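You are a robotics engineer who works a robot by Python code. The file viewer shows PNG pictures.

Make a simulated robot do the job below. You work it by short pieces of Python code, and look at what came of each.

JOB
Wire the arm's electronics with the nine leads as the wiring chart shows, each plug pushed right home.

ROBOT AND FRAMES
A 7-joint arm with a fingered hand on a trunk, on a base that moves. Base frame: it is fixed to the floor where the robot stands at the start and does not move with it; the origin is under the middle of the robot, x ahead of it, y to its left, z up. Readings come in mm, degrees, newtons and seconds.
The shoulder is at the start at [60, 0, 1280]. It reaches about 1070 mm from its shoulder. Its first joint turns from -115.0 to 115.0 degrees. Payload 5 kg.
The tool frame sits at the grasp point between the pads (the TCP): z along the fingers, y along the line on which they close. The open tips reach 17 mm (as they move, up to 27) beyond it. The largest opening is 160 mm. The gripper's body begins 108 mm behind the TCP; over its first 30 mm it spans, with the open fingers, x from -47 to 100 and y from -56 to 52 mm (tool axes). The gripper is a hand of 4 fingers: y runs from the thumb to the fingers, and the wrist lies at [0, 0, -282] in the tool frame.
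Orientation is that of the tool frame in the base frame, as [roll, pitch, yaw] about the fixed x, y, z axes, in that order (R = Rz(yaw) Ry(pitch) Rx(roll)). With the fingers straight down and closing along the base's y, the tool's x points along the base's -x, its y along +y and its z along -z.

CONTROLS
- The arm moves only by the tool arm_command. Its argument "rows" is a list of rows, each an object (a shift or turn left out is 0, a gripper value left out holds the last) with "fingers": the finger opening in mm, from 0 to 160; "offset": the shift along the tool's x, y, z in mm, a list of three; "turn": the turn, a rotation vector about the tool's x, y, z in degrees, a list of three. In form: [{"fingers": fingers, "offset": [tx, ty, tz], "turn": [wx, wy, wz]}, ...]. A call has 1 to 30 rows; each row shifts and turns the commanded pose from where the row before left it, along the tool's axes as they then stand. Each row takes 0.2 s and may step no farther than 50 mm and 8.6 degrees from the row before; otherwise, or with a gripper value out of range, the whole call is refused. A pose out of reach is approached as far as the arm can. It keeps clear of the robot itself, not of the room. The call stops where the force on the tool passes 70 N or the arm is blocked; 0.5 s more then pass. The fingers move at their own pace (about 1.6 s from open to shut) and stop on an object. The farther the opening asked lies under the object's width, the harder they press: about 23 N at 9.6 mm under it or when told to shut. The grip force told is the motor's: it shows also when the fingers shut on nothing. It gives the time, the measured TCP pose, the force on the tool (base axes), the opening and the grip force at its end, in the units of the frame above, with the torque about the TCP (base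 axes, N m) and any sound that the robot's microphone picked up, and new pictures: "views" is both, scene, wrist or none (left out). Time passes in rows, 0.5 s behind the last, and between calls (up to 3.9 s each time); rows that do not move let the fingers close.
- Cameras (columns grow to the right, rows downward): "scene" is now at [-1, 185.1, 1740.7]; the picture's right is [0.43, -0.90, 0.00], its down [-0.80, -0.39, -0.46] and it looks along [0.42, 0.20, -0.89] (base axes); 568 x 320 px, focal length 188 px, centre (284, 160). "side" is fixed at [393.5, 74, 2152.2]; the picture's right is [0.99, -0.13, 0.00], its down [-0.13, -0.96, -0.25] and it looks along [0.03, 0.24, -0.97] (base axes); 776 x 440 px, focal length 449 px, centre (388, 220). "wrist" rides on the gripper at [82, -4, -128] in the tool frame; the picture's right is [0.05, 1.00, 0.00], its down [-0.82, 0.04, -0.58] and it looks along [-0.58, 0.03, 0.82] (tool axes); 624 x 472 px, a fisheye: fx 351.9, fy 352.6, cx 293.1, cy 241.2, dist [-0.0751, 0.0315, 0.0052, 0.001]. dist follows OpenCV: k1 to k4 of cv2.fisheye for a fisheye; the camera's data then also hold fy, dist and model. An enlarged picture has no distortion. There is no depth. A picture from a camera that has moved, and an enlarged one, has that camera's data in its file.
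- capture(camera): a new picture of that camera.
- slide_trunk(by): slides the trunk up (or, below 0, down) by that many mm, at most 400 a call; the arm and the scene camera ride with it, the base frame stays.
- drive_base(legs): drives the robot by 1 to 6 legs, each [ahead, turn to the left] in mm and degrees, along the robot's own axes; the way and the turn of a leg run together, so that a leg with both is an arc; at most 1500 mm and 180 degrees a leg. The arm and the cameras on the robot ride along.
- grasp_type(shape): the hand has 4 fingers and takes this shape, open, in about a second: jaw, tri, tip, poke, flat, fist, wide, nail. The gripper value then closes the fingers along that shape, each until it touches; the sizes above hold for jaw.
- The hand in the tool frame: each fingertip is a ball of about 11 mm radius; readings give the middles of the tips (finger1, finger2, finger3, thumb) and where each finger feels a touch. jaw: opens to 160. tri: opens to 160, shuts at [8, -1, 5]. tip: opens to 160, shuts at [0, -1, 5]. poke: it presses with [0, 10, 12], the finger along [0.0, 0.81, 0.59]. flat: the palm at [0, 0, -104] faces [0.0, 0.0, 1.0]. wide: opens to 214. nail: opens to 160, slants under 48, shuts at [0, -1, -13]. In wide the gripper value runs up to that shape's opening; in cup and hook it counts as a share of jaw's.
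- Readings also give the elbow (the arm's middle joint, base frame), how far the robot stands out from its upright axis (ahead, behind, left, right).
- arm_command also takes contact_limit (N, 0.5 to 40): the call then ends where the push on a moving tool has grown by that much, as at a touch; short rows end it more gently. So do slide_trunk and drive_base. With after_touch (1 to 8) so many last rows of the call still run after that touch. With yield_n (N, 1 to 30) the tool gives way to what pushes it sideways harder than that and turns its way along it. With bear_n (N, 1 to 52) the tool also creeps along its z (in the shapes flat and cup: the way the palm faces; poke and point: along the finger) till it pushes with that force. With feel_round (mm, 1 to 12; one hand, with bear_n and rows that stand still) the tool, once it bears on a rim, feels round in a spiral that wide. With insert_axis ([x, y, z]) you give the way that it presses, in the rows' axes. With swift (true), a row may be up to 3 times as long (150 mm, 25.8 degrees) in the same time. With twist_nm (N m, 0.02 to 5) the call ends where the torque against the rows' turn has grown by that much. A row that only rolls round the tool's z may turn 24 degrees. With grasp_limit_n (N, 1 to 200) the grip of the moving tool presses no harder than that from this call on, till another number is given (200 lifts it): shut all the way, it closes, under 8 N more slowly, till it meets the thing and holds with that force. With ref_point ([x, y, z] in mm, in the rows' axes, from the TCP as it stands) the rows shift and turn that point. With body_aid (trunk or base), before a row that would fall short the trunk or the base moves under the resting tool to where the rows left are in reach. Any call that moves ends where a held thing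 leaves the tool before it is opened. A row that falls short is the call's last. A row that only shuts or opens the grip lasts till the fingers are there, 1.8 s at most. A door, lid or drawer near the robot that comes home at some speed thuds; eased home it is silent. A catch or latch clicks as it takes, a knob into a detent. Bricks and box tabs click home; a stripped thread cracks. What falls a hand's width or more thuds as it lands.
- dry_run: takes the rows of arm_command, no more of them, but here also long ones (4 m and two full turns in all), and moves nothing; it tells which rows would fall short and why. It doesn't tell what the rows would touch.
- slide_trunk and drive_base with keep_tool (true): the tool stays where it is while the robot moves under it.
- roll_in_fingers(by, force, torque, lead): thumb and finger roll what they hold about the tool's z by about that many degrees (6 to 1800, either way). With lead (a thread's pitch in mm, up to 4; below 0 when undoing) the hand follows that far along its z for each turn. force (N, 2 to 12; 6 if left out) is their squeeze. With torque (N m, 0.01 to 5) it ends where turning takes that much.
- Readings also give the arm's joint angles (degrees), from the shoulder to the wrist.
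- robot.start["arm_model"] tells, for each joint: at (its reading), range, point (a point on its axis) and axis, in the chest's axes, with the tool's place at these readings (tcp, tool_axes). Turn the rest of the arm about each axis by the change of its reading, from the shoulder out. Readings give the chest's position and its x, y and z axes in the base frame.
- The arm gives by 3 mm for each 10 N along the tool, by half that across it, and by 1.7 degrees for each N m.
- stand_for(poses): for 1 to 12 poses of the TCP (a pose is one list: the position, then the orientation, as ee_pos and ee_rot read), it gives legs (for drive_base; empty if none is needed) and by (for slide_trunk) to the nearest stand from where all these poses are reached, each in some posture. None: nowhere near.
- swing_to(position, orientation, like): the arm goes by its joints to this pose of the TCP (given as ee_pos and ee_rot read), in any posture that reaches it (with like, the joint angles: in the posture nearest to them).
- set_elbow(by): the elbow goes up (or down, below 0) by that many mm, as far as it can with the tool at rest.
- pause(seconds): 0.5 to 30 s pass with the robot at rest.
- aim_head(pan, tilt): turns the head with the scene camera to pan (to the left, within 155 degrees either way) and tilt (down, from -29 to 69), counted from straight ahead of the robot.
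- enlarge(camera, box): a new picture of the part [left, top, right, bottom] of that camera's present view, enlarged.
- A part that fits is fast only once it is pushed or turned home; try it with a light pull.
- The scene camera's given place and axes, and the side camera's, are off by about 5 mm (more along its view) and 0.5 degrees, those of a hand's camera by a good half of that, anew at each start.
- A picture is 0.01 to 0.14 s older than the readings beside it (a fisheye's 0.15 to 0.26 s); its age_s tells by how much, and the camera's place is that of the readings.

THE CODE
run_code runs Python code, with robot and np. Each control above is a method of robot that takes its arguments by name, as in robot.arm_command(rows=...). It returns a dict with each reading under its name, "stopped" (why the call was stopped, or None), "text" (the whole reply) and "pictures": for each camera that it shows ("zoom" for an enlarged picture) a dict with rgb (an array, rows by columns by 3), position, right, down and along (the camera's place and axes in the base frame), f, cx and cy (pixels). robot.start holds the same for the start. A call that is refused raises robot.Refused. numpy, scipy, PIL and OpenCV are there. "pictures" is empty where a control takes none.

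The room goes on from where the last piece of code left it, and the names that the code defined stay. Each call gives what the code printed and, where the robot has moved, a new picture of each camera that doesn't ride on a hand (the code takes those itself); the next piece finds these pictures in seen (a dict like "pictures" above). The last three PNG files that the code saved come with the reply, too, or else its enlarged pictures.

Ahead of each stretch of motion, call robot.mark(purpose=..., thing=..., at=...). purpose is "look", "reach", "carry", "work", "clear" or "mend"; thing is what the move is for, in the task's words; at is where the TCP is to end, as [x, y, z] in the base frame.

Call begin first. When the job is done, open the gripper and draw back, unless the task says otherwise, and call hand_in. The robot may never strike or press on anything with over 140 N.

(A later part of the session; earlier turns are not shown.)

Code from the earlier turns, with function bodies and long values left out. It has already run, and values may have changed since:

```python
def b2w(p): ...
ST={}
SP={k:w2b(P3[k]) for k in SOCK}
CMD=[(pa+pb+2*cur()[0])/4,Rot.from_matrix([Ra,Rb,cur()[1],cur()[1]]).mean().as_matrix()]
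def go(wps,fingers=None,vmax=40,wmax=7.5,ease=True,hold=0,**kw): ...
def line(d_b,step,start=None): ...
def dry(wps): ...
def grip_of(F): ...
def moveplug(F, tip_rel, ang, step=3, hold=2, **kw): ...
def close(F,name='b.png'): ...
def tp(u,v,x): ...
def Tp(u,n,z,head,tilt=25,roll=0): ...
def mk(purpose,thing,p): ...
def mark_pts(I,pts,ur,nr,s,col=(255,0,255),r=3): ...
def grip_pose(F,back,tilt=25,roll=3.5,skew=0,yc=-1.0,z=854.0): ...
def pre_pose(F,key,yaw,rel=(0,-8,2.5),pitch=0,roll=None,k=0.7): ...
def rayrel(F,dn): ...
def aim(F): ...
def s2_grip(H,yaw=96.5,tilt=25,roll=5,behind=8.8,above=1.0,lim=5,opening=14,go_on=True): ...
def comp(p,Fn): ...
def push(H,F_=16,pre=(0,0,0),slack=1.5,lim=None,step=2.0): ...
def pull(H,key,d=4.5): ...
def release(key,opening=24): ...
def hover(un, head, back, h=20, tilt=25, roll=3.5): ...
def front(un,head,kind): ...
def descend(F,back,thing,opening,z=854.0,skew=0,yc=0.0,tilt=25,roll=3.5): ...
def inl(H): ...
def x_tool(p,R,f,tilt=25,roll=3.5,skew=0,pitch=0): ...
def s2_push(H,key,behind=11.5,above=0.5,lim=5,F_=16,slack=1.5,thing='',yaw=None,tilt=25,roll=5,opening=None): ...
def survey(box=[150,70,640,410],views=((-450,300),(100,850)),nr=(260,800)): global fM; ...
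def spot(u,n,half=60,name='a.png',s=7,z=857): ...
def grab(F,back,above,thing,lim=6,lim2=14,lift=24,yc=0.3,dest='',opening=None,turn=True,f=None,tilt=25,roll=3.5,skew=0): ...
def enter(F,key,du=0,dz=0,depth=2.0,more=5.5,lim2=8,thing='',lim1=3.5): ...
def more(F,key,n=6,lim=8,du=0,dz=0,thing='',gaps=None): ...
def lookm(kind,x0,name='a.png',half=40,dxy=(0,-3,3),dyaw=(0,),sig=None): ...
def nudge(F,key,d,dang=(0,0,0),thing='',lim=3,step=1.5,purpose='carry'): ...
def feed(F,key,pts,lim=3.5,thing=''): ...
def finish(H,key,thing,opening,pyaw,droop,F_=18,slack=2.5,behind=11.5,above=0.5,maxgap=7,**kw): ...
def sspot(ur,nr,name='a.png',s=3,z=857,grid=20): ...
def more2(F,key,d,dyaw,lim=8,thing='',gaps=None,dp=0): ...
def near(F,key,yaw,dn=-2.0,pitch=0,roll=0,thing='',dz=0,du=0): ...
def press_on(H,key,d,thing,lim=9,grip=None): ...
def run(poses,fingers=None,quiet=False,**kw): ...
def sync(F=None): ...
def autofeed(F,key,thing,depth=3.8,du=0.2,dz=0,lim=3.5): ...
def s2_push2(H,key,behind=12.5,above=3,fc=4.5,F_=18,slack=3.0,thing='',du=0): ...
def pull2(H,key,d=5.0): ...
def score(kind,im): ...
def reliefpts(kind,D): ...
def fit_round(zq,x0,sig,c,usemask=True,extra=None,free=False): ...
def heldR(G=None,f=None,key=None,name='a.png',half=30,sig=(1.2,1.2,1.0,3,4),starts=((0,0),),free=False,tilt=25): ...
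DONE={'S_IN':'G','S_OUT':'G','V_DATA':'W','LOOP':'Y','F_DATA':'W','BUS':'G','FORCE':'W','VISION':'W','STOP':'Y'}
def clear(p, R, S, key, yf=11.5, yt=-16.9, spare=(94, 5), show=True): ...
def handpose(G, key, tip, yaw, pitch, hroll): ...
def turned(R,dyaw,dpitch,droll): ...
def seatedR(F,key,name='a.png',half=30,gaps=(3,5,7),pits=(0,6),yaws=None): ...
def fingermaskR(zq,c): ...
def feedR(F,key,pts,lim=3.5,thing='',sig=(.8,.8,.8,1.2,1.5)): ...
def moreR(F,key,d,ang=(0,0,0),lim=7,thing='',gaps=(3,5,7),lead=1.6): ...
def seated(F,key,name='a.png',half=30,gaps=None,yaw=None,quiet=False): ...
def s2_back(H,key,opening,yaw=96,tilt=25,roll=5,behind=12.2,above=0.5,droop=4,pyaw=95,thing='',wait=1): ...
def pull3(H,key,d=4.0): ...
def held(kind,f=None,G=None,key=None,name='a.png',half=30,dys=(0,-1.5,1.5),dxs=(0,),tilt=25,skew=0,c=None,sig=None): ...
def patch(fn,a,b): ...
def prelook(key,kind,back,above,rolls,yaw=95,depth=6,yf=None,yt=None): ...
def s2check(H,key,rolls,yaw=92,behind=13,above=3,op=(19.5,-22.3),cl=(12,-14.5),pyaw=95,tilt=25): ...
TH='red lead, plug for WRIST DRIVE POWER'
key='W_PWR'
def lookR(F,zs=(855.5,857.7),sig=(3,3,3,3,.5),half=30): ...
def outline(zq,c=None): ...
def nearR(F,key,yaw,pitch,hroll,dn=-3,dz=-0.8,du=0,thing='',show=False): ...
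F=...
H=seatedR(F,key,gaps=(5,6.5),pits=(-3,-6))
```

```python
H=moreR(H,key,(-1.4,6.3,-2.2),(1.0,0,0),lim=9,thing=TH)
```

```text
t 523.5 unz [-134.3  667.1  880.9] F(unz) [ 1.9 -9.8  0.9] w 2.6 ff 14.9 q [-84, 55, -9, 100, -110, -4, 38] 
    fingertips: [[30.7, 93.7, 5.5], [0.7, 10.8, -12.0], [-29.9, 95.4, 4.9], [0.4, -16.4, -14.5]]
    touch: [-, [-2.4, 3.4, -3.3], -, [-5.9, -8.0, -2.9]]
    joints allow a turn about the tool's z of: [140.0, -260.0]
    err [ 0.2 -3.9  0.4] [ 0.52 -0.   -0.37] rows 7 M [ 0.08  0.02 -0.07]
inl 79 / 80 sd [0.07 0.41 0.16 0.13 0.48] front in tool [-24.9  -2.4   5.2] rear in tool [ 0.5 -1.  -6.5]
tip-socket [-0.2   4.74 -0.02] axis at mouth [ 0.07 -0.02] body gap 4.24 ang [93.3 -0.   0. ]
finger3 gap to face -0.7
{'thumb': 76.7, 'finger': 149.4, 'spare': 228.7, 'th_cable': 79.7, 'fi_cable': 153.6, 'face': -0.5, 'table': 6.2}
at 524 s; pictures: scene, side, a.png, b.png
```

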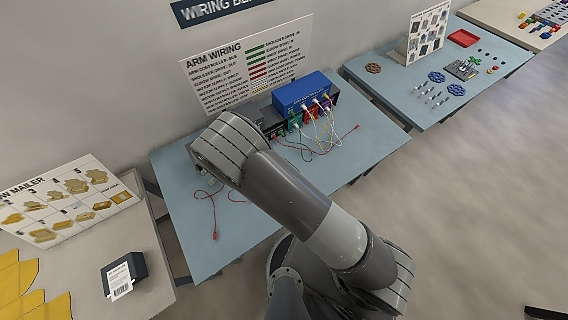

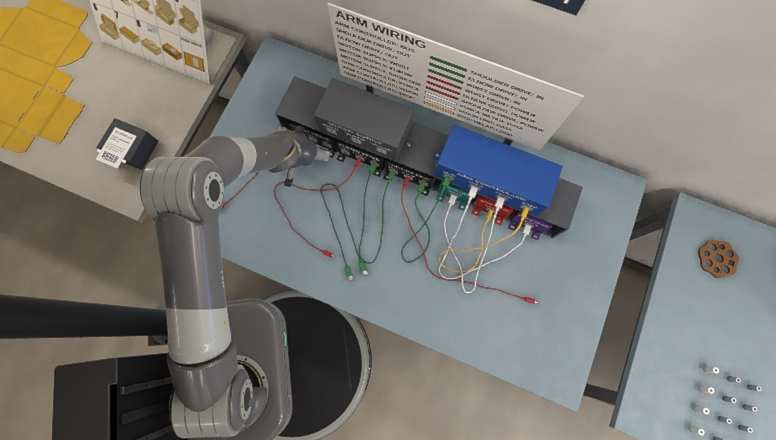

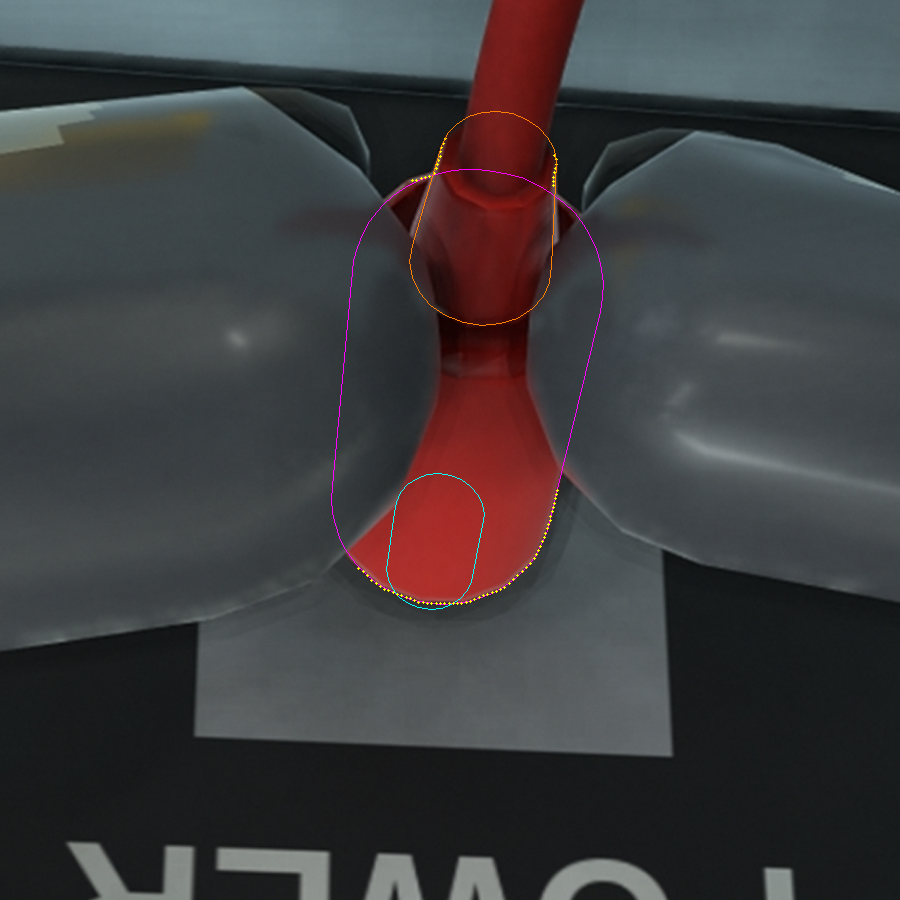

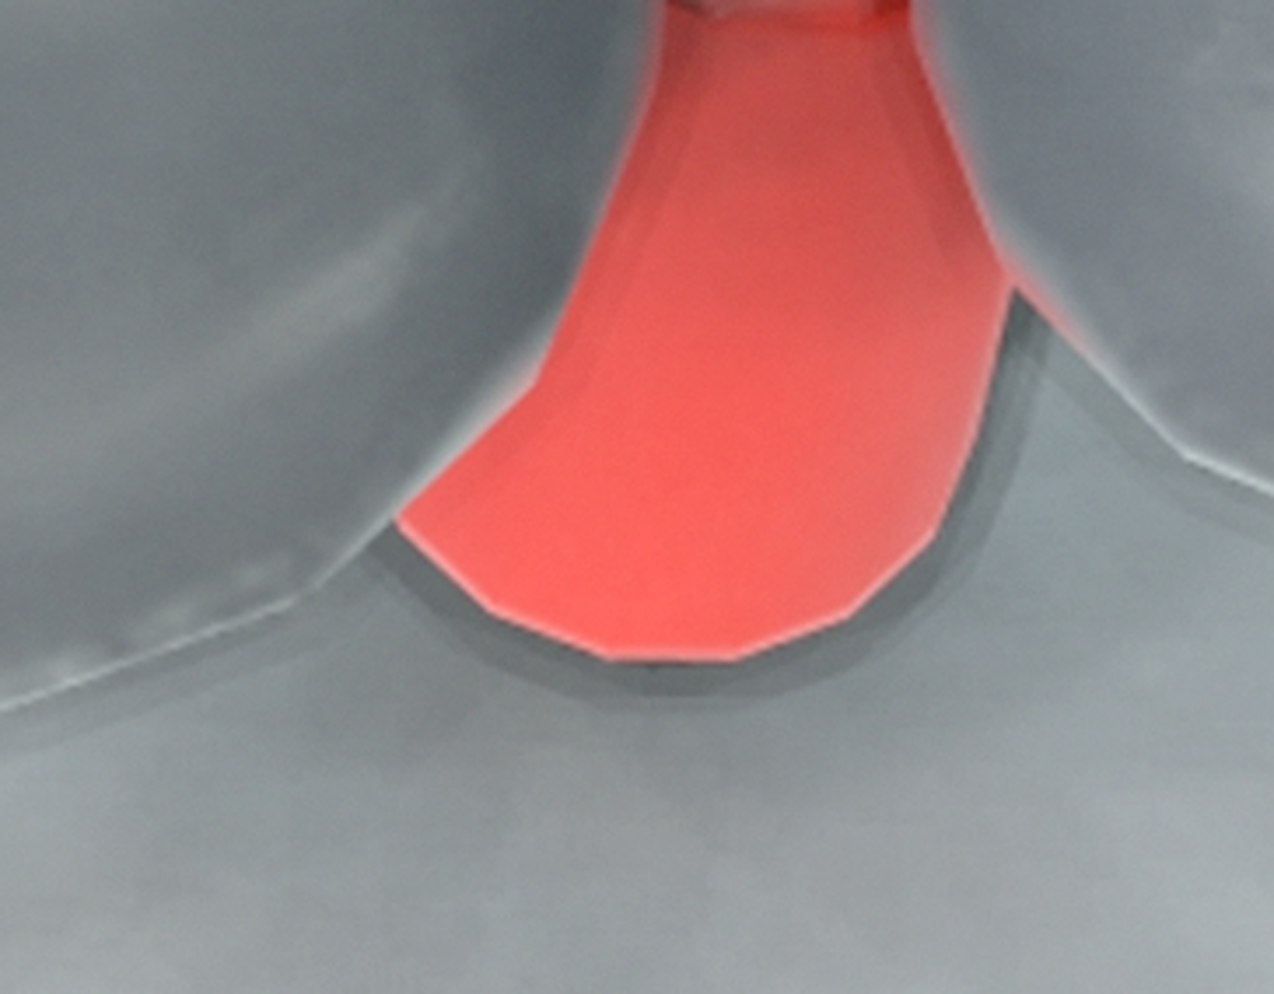

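```python
H=s2_back(H,key,11,yaw=92.5,roll=2,pyaw=93.2,droop=1,behind=12,above=4.5,thing=TH,wait=2)
```

```text
back by [ 0.  -9.6 -2.1]
t 525.4 unz [-133.4  656.3  878.4] F(unz) [ 0.2 -0.3 -0.3] w 11.2 ff 0.1 q [-83, 54, -6, 102, -109, 2, 37] 
    mean force: [-0.2, -0.4, 0.21]
    fingertips: [[30.5, 120.9, -11.8], [0.0, 15.7, -11.2], [-29.7, 124.2, -14.4], [-0.3, -18.5, -14.2]]
    joints allow a turn about the tool's z of: [360.0, -260.0]
    err [ 1.1 -1.8  0.1] [ 0.21  0.09 -0.21] rows 7 M [ 0.03 -0.02 -0.02]
inl 178 / 184 sd [0.04 0.35 0.13 0.1  0.31] front in tool [-35.1  -0.2   7.8] rear in tool [-9.5 -0.3 -3.5]
tip-socket [-0.08  4.22  0.18] axis at mouth [0.1  0.09] body gap 4.76 ang [92.5  1.3  0. ]
finger3 gap to face 13.3
at 525 s; pictures: scene, side, a.png, b.png
```

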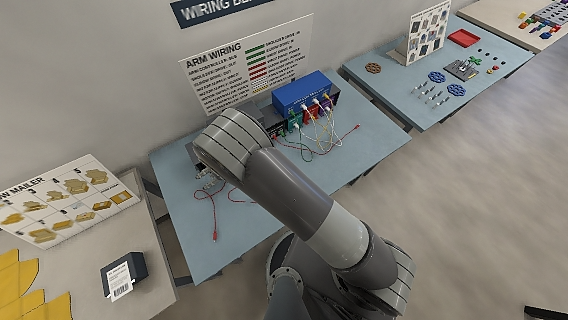

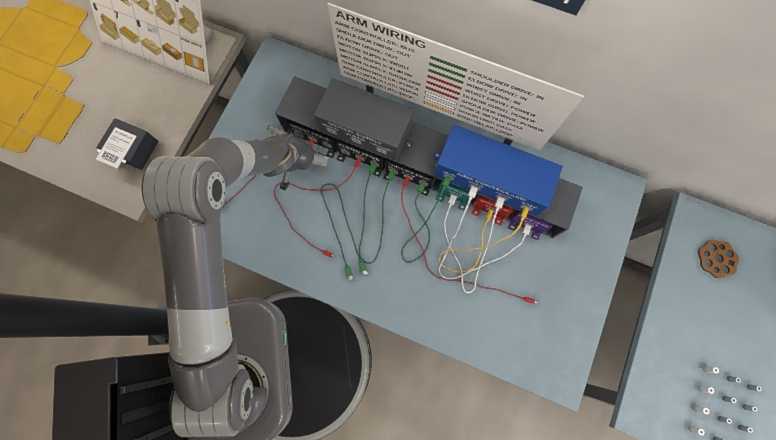

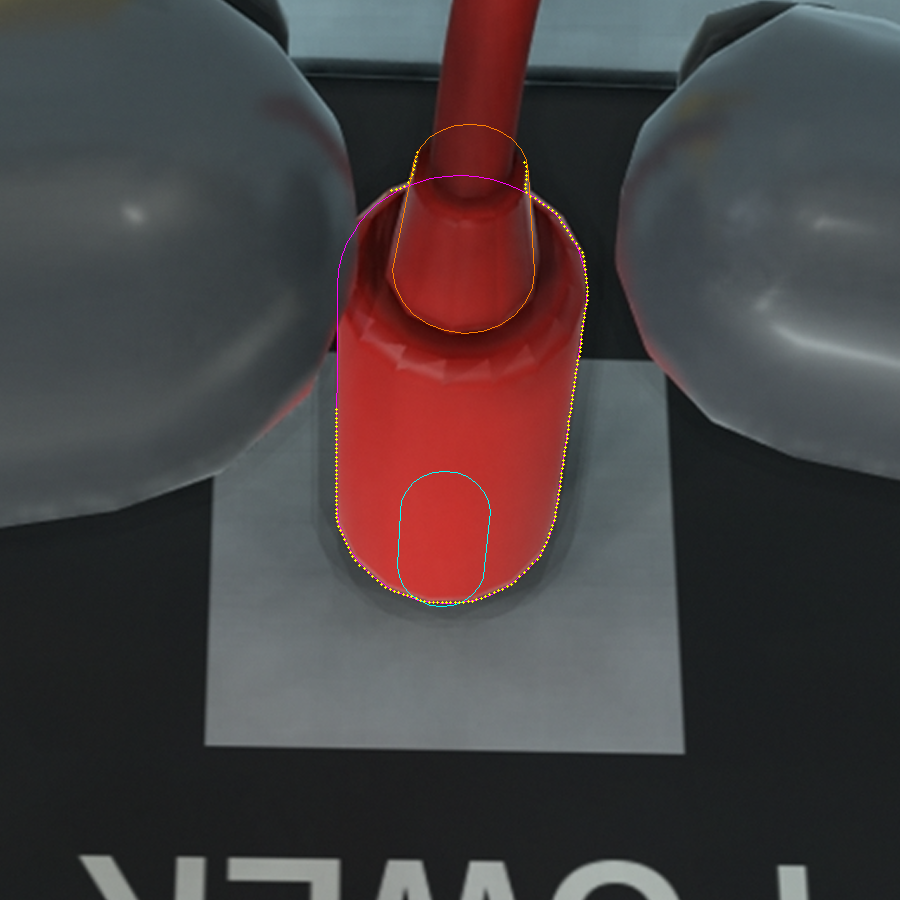

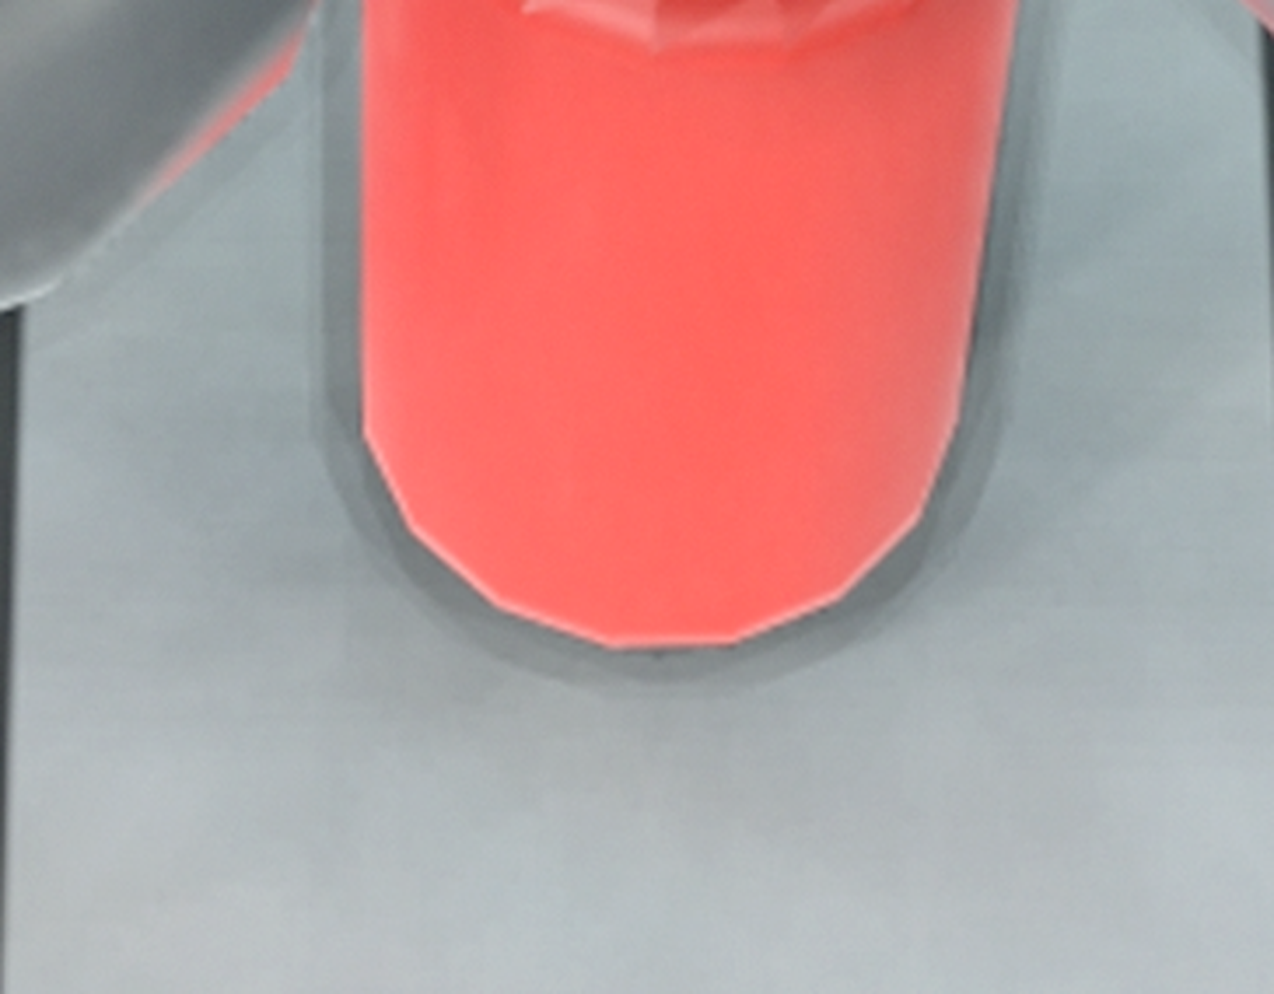

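```python
H=s2_push2(H,key,behind=11.5,above=3.3,fc=3.5,F_=18,slack=3.2,thing=TH,du=0.8)
print(H['snap'])
if H['snap']:
    H=pull3(H,key,d=4.5)
```

```text
shift [-1.4  1.  -1.3] straighten [-0.9  0.   1.3] gap 4.8
closed 3.3 0.1 [[30.0, 120.5, -11.4], [-0.2, 10.3, -12.4], [-29.3, 118.7, -9.3], [0.3, -14.6, -13.9]] [None, [-5.6, 1.7, -4.1], None, [-7.7, -5.8, -2.2]]
t 528.4 unz [-135.3  664.8  879.4] F(unz) [  1.9 -17.4  -0.3] w 4.3 ff 0.0 q [-88, 56, -14, 99, -106, -5, 41] 
    fingertips: [[30.2, 124.1, -14.5], [0.5, 12.0, -12.2], [-29.5, 123.5, -14.6], [0.8, -14.0, -15.5]]
    touch: [-, -, -, [-7.6, -6.4, -2.5]]
    joints allow a turn about the tool's z of: [130.0, -260.0]
    heard: snap
    err [ 0.1 -7.5  0.2] [ 0.12 -0.   -0.15] rows 9 M [ 0.08 -0.01 -0.1 ]
inl 92 / 97 sd [0.05 0.33 0.14 0.74 2.71] front in tool [-33.4  -1.2   6.6] rear in tool [-6.4  1.3 -0.8]
tip-socket [ 0.45 10.21  1.75] axis at mouth [-0.07  0.05] body gap -1.35 ang [87.1  9.4  0. ]
finger3 gap to face 5.4
True
t 529.8 unz [-136.4  662.3  880. ] F(unz) [1.2 0.6 0.8] w 0.8 ff 2.7 q [-86, 55, -10, 100, -106, -2, 38] 
    mean force: [0.99, 0.11, 0.36]
    fingertips: [[29.7, 110.4, -3.6], [-0.3, 9.7, -11.9], [-29.1, 111.1, -3.6], [0.3, -14.4, -13.9]]
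    touch: [-, [-5.8, 1.4, -3.5], -, [-8.5, -5.3, -1.7]]
    joints allow a turn about the tool's z of: [360.0, -260.0]
    err [-0.1  0.3  0.8] [ 0.22 -0.   -0.15] rows 6 M [ 0.01  0.03 -0.01]
inl 80 / 80 sd [0.07 0.53 0.14 1.27 4.12] front in tool [-34.3  -2.4   8.4] rear in tool [-8.4 -0.5 -1.9]
tip-socket [0.21 9.63 0.62] axis at mouth [-0.06  0.05] body gap -0.64 ang [88.4  3.3  0. ]
finger3 gap to face 3.0
at 530 s; pictures: scene, side, b.png, a.png
```

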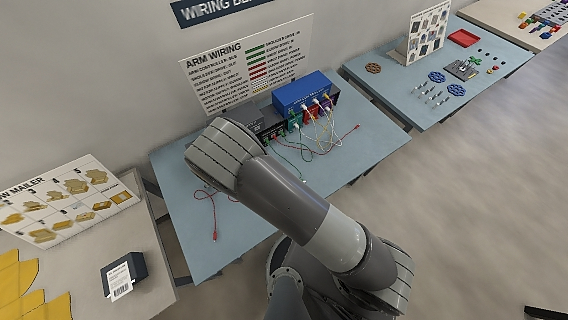

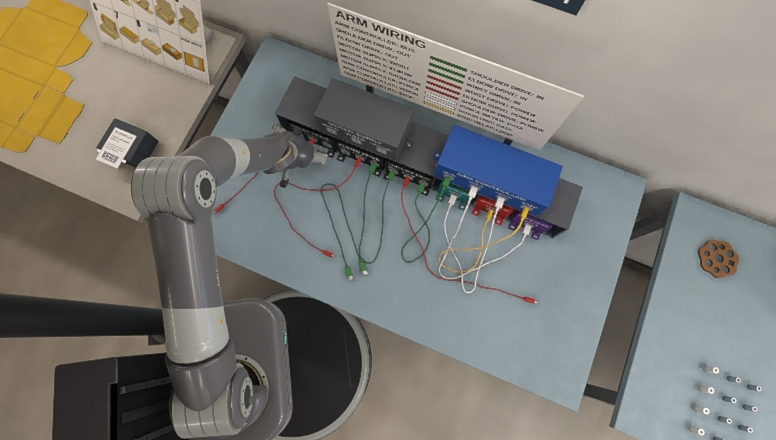

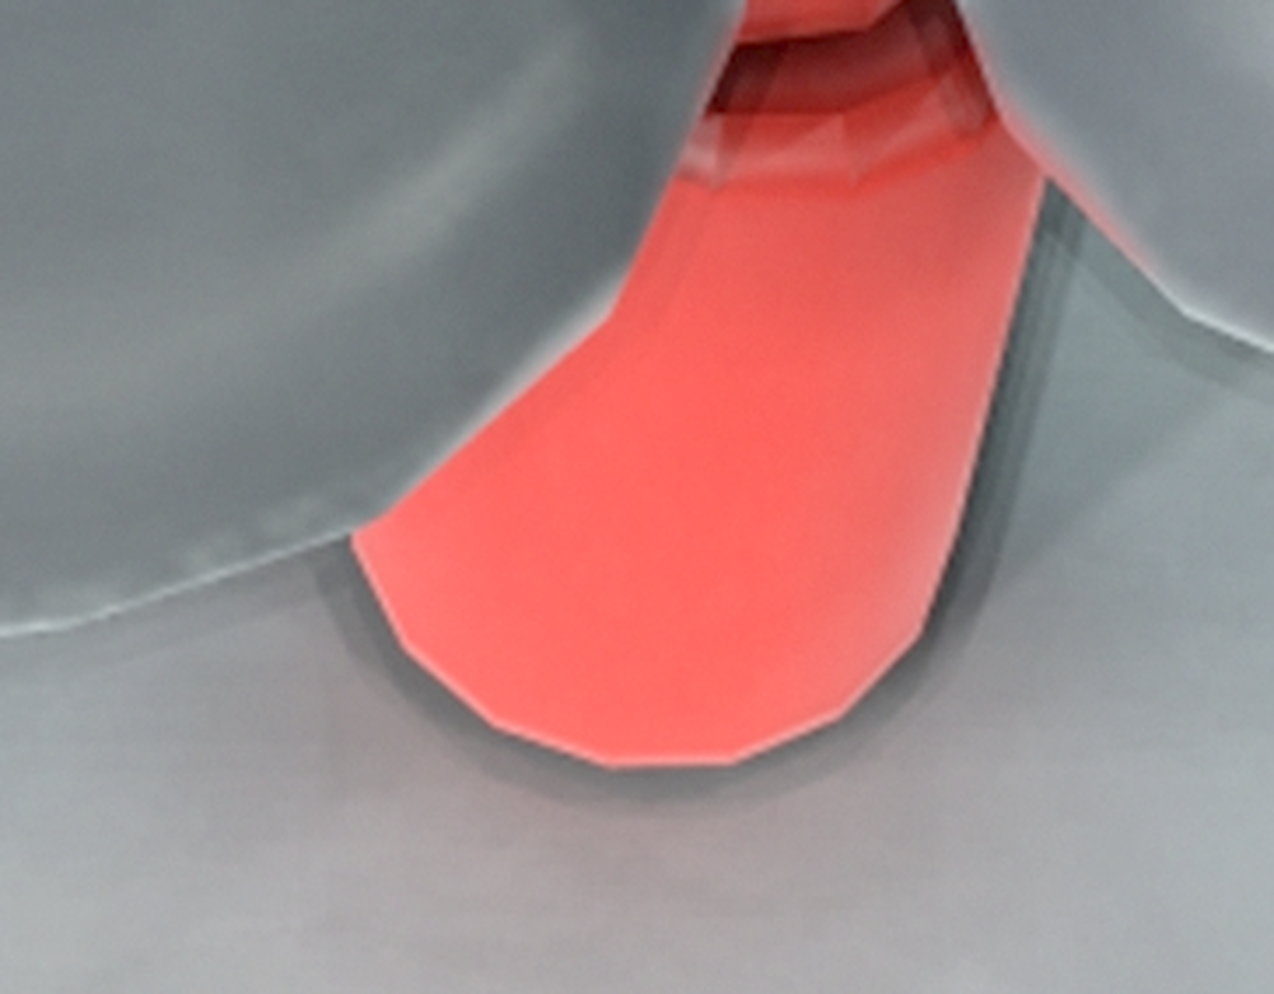

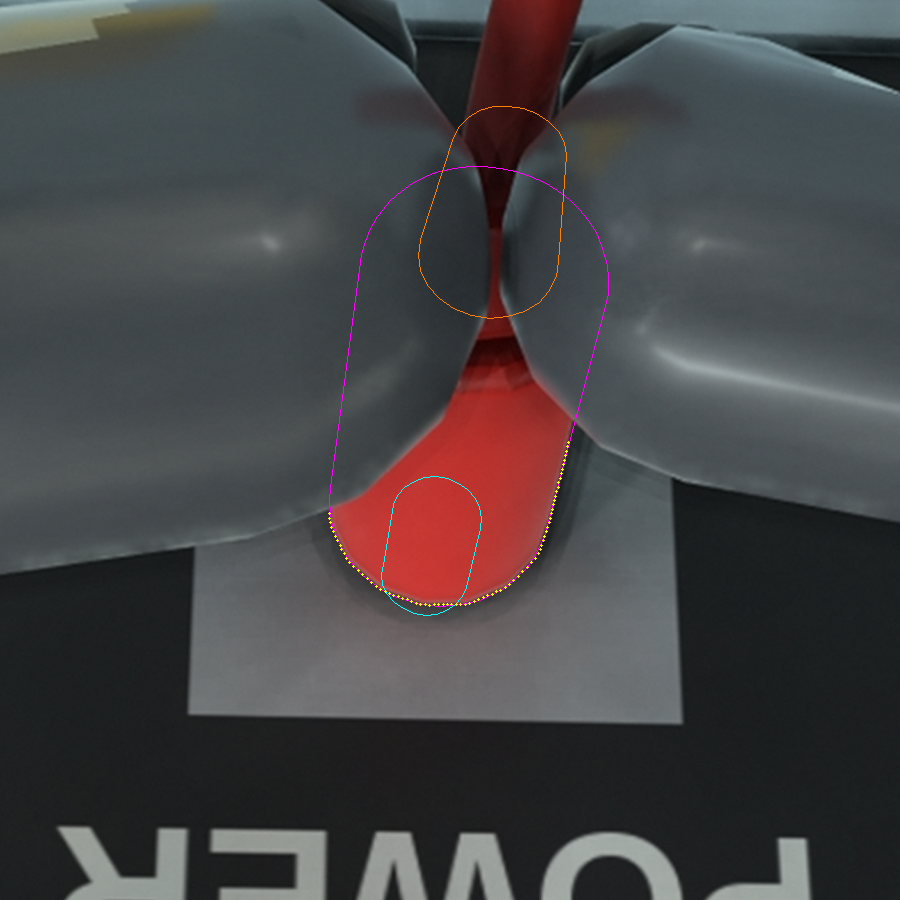

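```python
mk('work','light pull on the plug in WRIST DRIVE POWER',CMD[0]+b2w([0,-3,0]))
ps=line([0.3,-3,-0.5],1.6); r=run(ps+[ps[-1]]*2,fingers=0)
release('WRIST DRIVE POWER',16)
H=seated(H,key,gaps=(0.3,2.5),yaw=90); DONE['W_PWR']='R'
survey(views=((-420,400),),nr=(240,760))
```

```text
t 530.6 unz [-136.3  658.9  879.3] F(unz) [-1.2  1.2  0. ] w 0.7 ff 3.2 q [-84, 55, -8, 101, -107, 0, 37] 
    mean force: [-0.01, 0.9, 0.38]
    fingertips: [[29.7, 110.4, -3.6], [-0.3, 9.7, -11.9], [-29.1, 111.1, -3.6], [0.2, -13.0, -13.5]]
    touch: [-, [-6.0, 1.3, -3.7], -, [-6.6, -4.0, -3.4]]
    joints allow a turn about the tool's z of: [360.0, -260.0]
    err [-0.3 -0.1  0.6] [ 0.22 -0.   -0.15] rows 4 M [-0.   -0.01 -0.01]
inl 149 / 156 sd [0.05 0.31 0.14 0.11 0.32] front in tool [-39.   -4.8  31.9] rear in tool [-13.5  -3.6  20.5]
tip-socket [-0.12  9.1   0.26] axis at mouth [-0.14  0.1 ] body gap -0.10 ang [89.9  1.   0. ]
finger3 gap to face 22.8
at 532 s; pictures: scene, side, a.png, b.png
```

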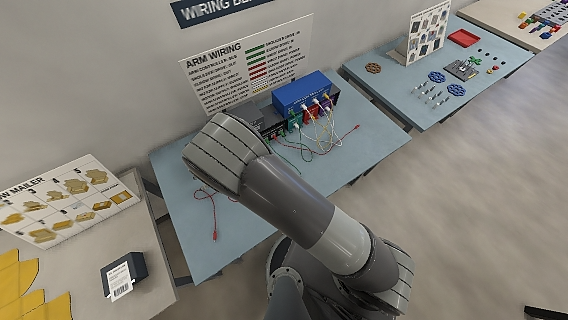

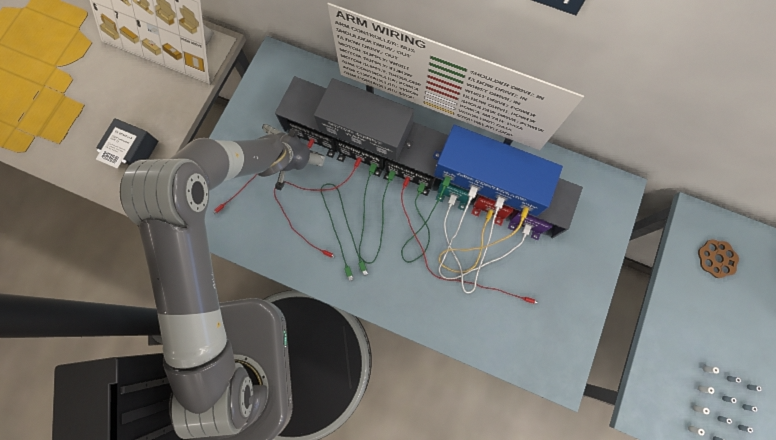

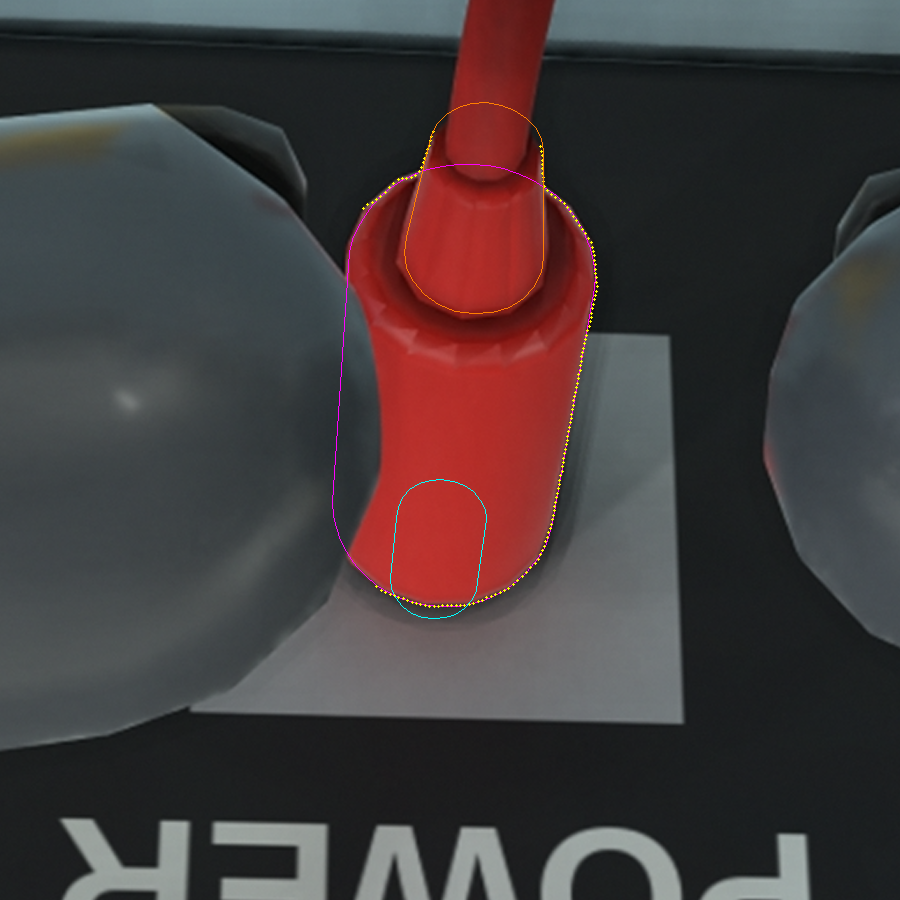

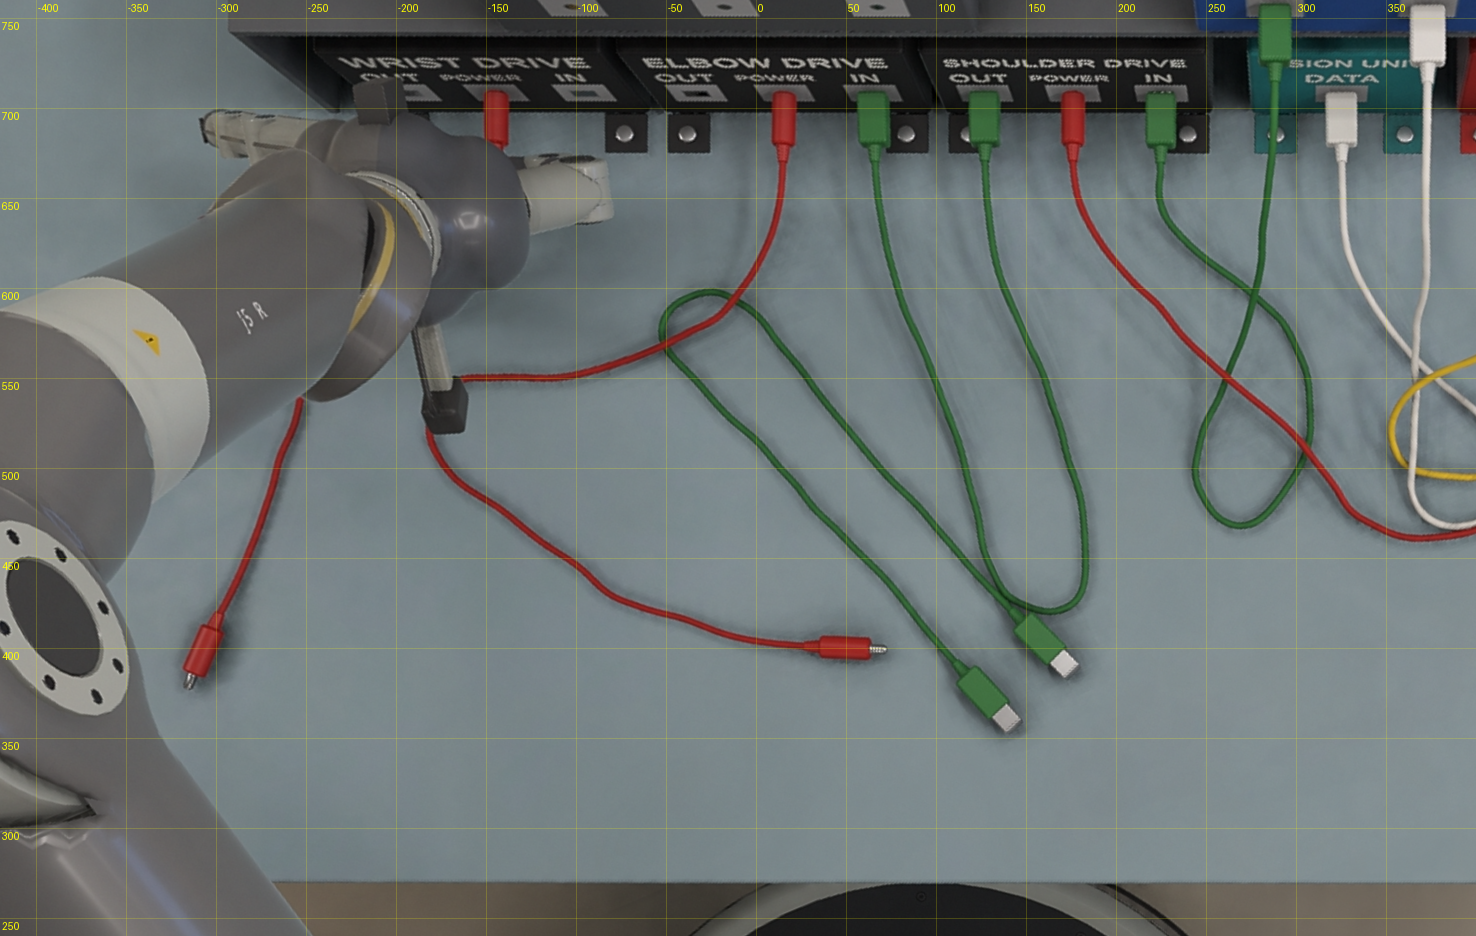

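```python
sync(H)
TH='green lead, plug for WRIST DRIVE IN'; key='W_IN'
un,hd=(125.7,375.2),312
hv=hover(un,hd,25,roll=4)
w=[Tp(-122,600,940,104),Tp(-60,520,965,165),Tp(30,440,955,235),Tp(108,394,912,302,roll=3),hv]
w2=[Tp(112,388,915,305),Tp(45,385,935,255),Tp(-50,435,940,195),Tp(-95,530,932,130),Tp(-86,618,908,98),Tp(-84,652,890,95)]
dry(w); dry(w+w2)
prelook('W_IN','G',25,0.4,(2.5,4,5))
```

```text
every row is in reach

every row is in reach

W_IN roll 2.5 {'thumb': 38.2, 'finger': 7.5, 'spare': 29.2, 'th_cable': 39.8, 'fi_cable': 6.1, 'face': -0.7, 'table': 11.9}
W_IN roll 4 {'thumb': 36.4, 'finger': 8.3, 'spare': 29.5, 'th_cable': 37.8, 'fi_cable': 7.3, 'face': -0.7, 'table': 14.4}
W_IN roll 5 {'thumb': 35.2, 'finger': 8.9, 'spare': 29.8, 'th_cable': 36.5, 'fi_cable': 8.0, 'face': -0.7, 'table': 16.0}
at 532 s; pictures: scene, side
```

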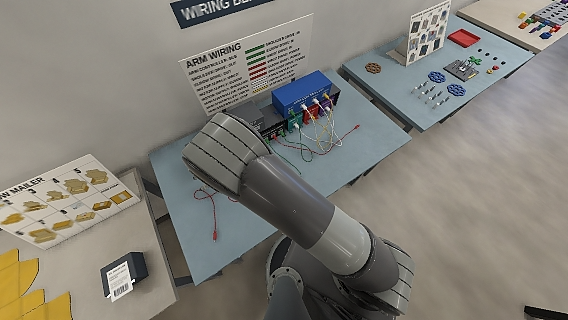

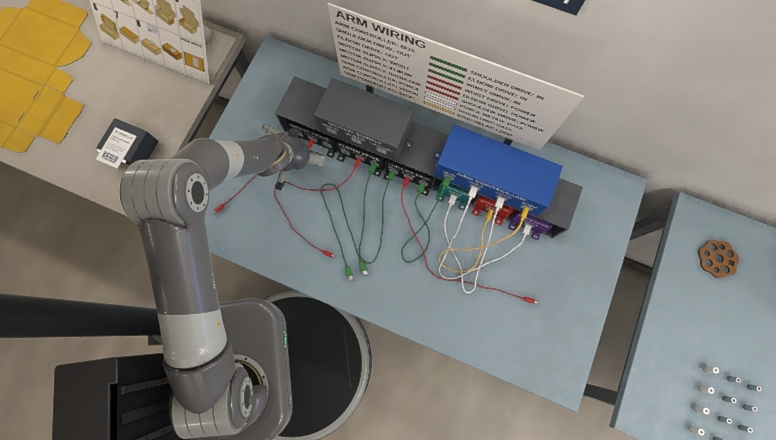

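```python
mk('reach',TH,hv[0]); r=go(w,fingers=22,vmax=40,wmax=8,hold=2)
F=lookm('G',front(un,hd,'G'))
```

```text
t 539.0 unz [116.5 379.8 873. ] F(unz) [ 0.4  0.  -0.3] w 20.4 ff 0.1 q [-93, 56, -33, 121, -151, -35, -132] 
    mean force: [0.57, 0.08, -0.67]
    fingertips: [[30.1, 124.1, -14.8], [0.3, 21.5, -11.6], [-29.8, 123.5, -15.8], [0.5, -23.5, -14.3]]
    joints allow a turn about the tool's z of: [90.0, -50.0]
    err [-0.5 -5.1 -1. ] [ 0.08 -0.04 -0.18] rows 31 M [-0.03  0.01 -0.01]
inl 151 x [137.  362.6 857.6 312.9  -0.    0.6] tcp [115.9 379.3 873.6] back 26.6 y at grip 3.0
at 539 s; pictures: scene, side, a.png
```

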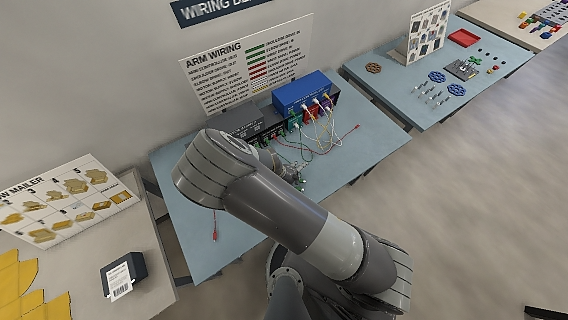

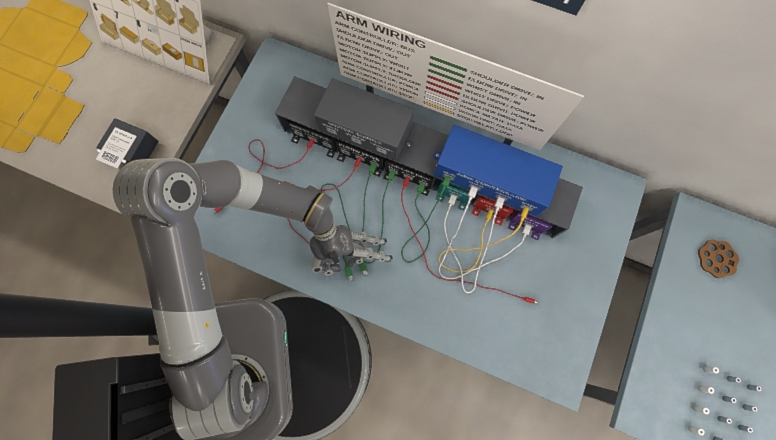

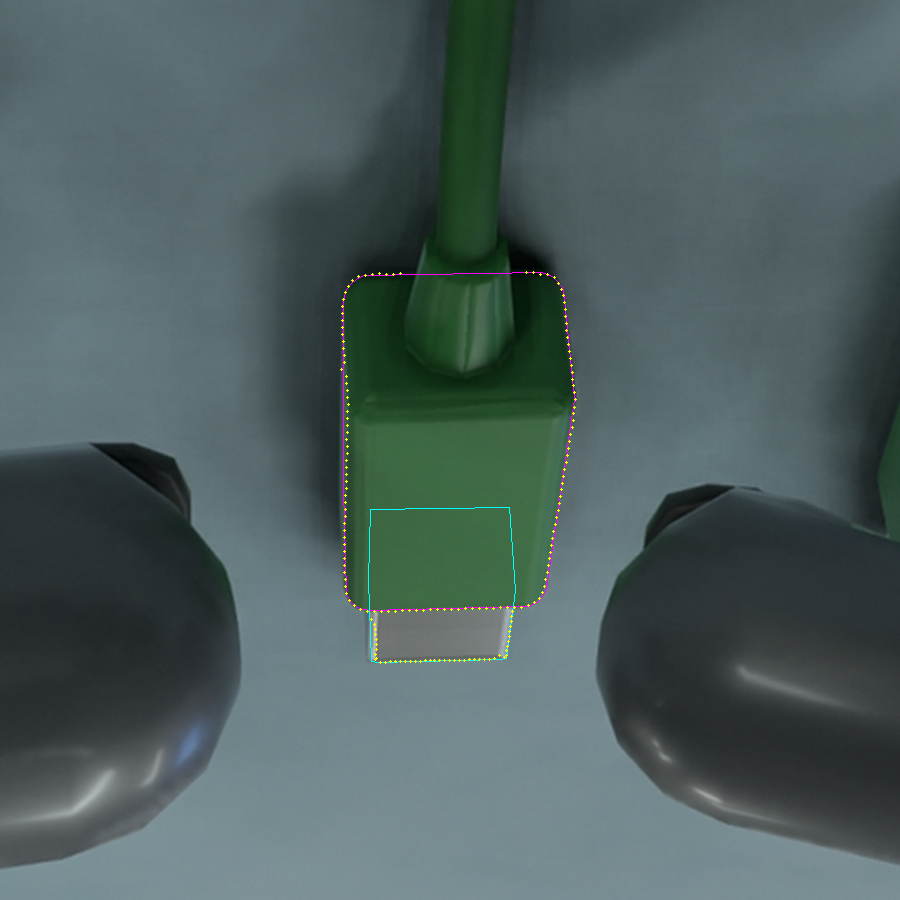

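```python
sync(F)
F=descend(F,25,TH,22,z=858.3,roll=4,yc=-0.3)
```

```text
t 540.2 unz [119.6 382.9 858.8] F(unz) [-0.7 -0.   0.6] w 20.4 ff 0.0 q [-94, 59, -33, 120, -147, -34, -136] 
    fingertips: [[30.1, 124.1, -14.8], [0.3, 21.5, -11.6], [-29.8, 123.5, -15.8], [0.5, -23.5, -14.3]]
    joints allow a turn about the tool's z of: [90.0, -50.0]
    err [-0.8  1.5  0.5] [-0.07 -0.17 -0.13] rows 5 M [-0.   -0.01  0.01]
G fit [135.42 364.73 856.01 312.86  -0.35   0.51] sd [0.23 0.25 0.18 0.17 0.21 0.33] n 176 med 0.4
tcp cam [120.2 382.4 858. ] front in tool [-20.3  -1.   11.6] axis in tool [-0.903  0.001  0.43 ]
back 23.3 y at grip -1.0 axis above tcp -1.9
at 540 s; pictures: scene, side, a.png
```

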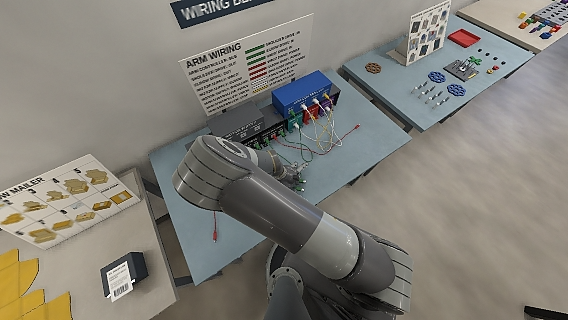

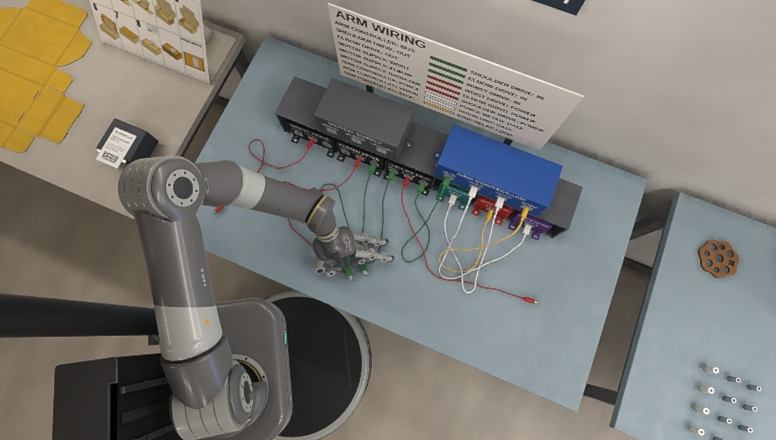

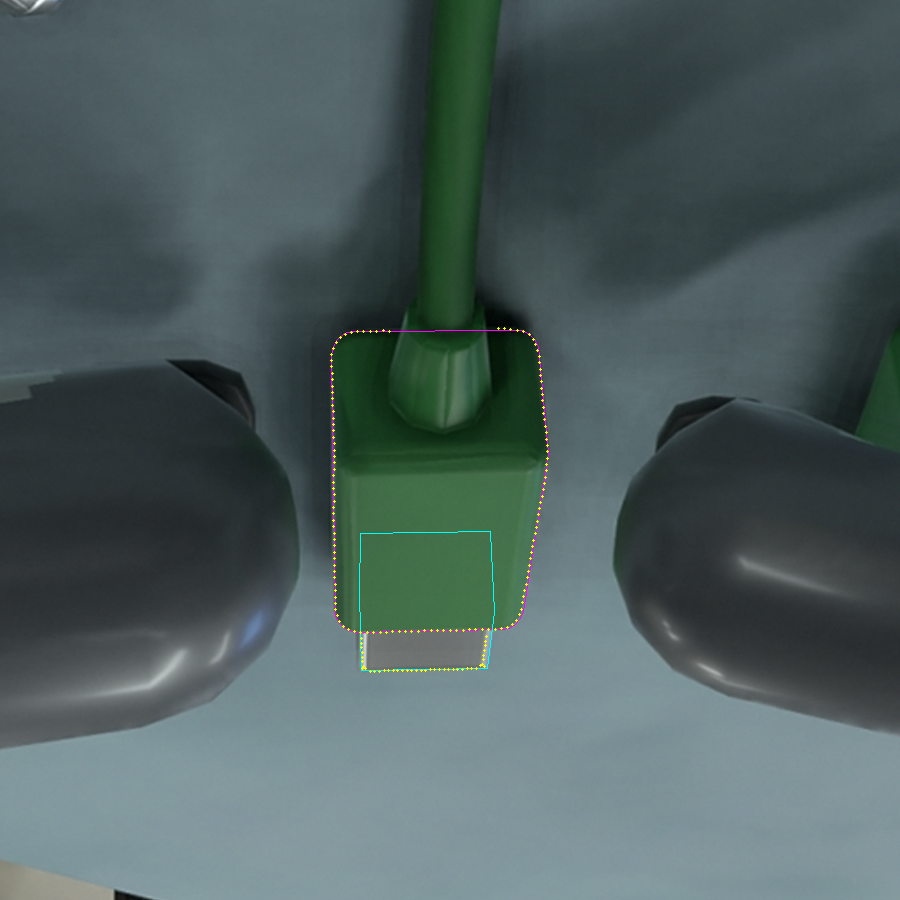

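```python
F=grab(F,24.3,0.3,TH,lim=6,lim2=14,roll=3.8,yc=-0.3)
```

```text
shift [-1.2  0.2 -2.2]
down [120.1 384.4 856.8] [-0.   0.2 -0.3] None None
shut 8.6 6.2 [[29.8, 112.9, -5.9], [-0.1, 13.7, -11.5], [-30.0, 100.0, 2.0], [0.8, -17.9, -14.3]] [[34.0, 112.3, 3.6], [-2.1, 7.0, -3.5], None, [-3.1, -9.3, -2.7]]
t 544.8 unz [120.4 383.  881. ] F(unz) [ 0.7 -0.3  0.2] w 7.2 ff 13.8 q [-95, 56, -35, 121, -148, -36, -136] 
    fingertips: [[30.1, 95.6, 3.6], [-0.1, 13.7, -11.5], [-29.8, 94.7, 4.5], [0.5, -18.3, -13.1]]
    touch: [-, [-4.8, 7.3, -0.9], -, [-2.7, -9.0, -3.0]]
    joints allow a turn about the tool's z of: [80.0, -50.0]
    err [1.1 1.3 0.9] [ 0.2  -0.32 -0.09] rows 3 M [-0.04  0.01  0.01]
inl 90 x [136.1 361.7 881.3 -48.3   0.4   1.9] Lc 8.9 front in tool [-24.2  -1.5  11.2] axis in tool [-0.909 -0.018  0.416]
at 545 s; pictures: scene, side, a.png
```

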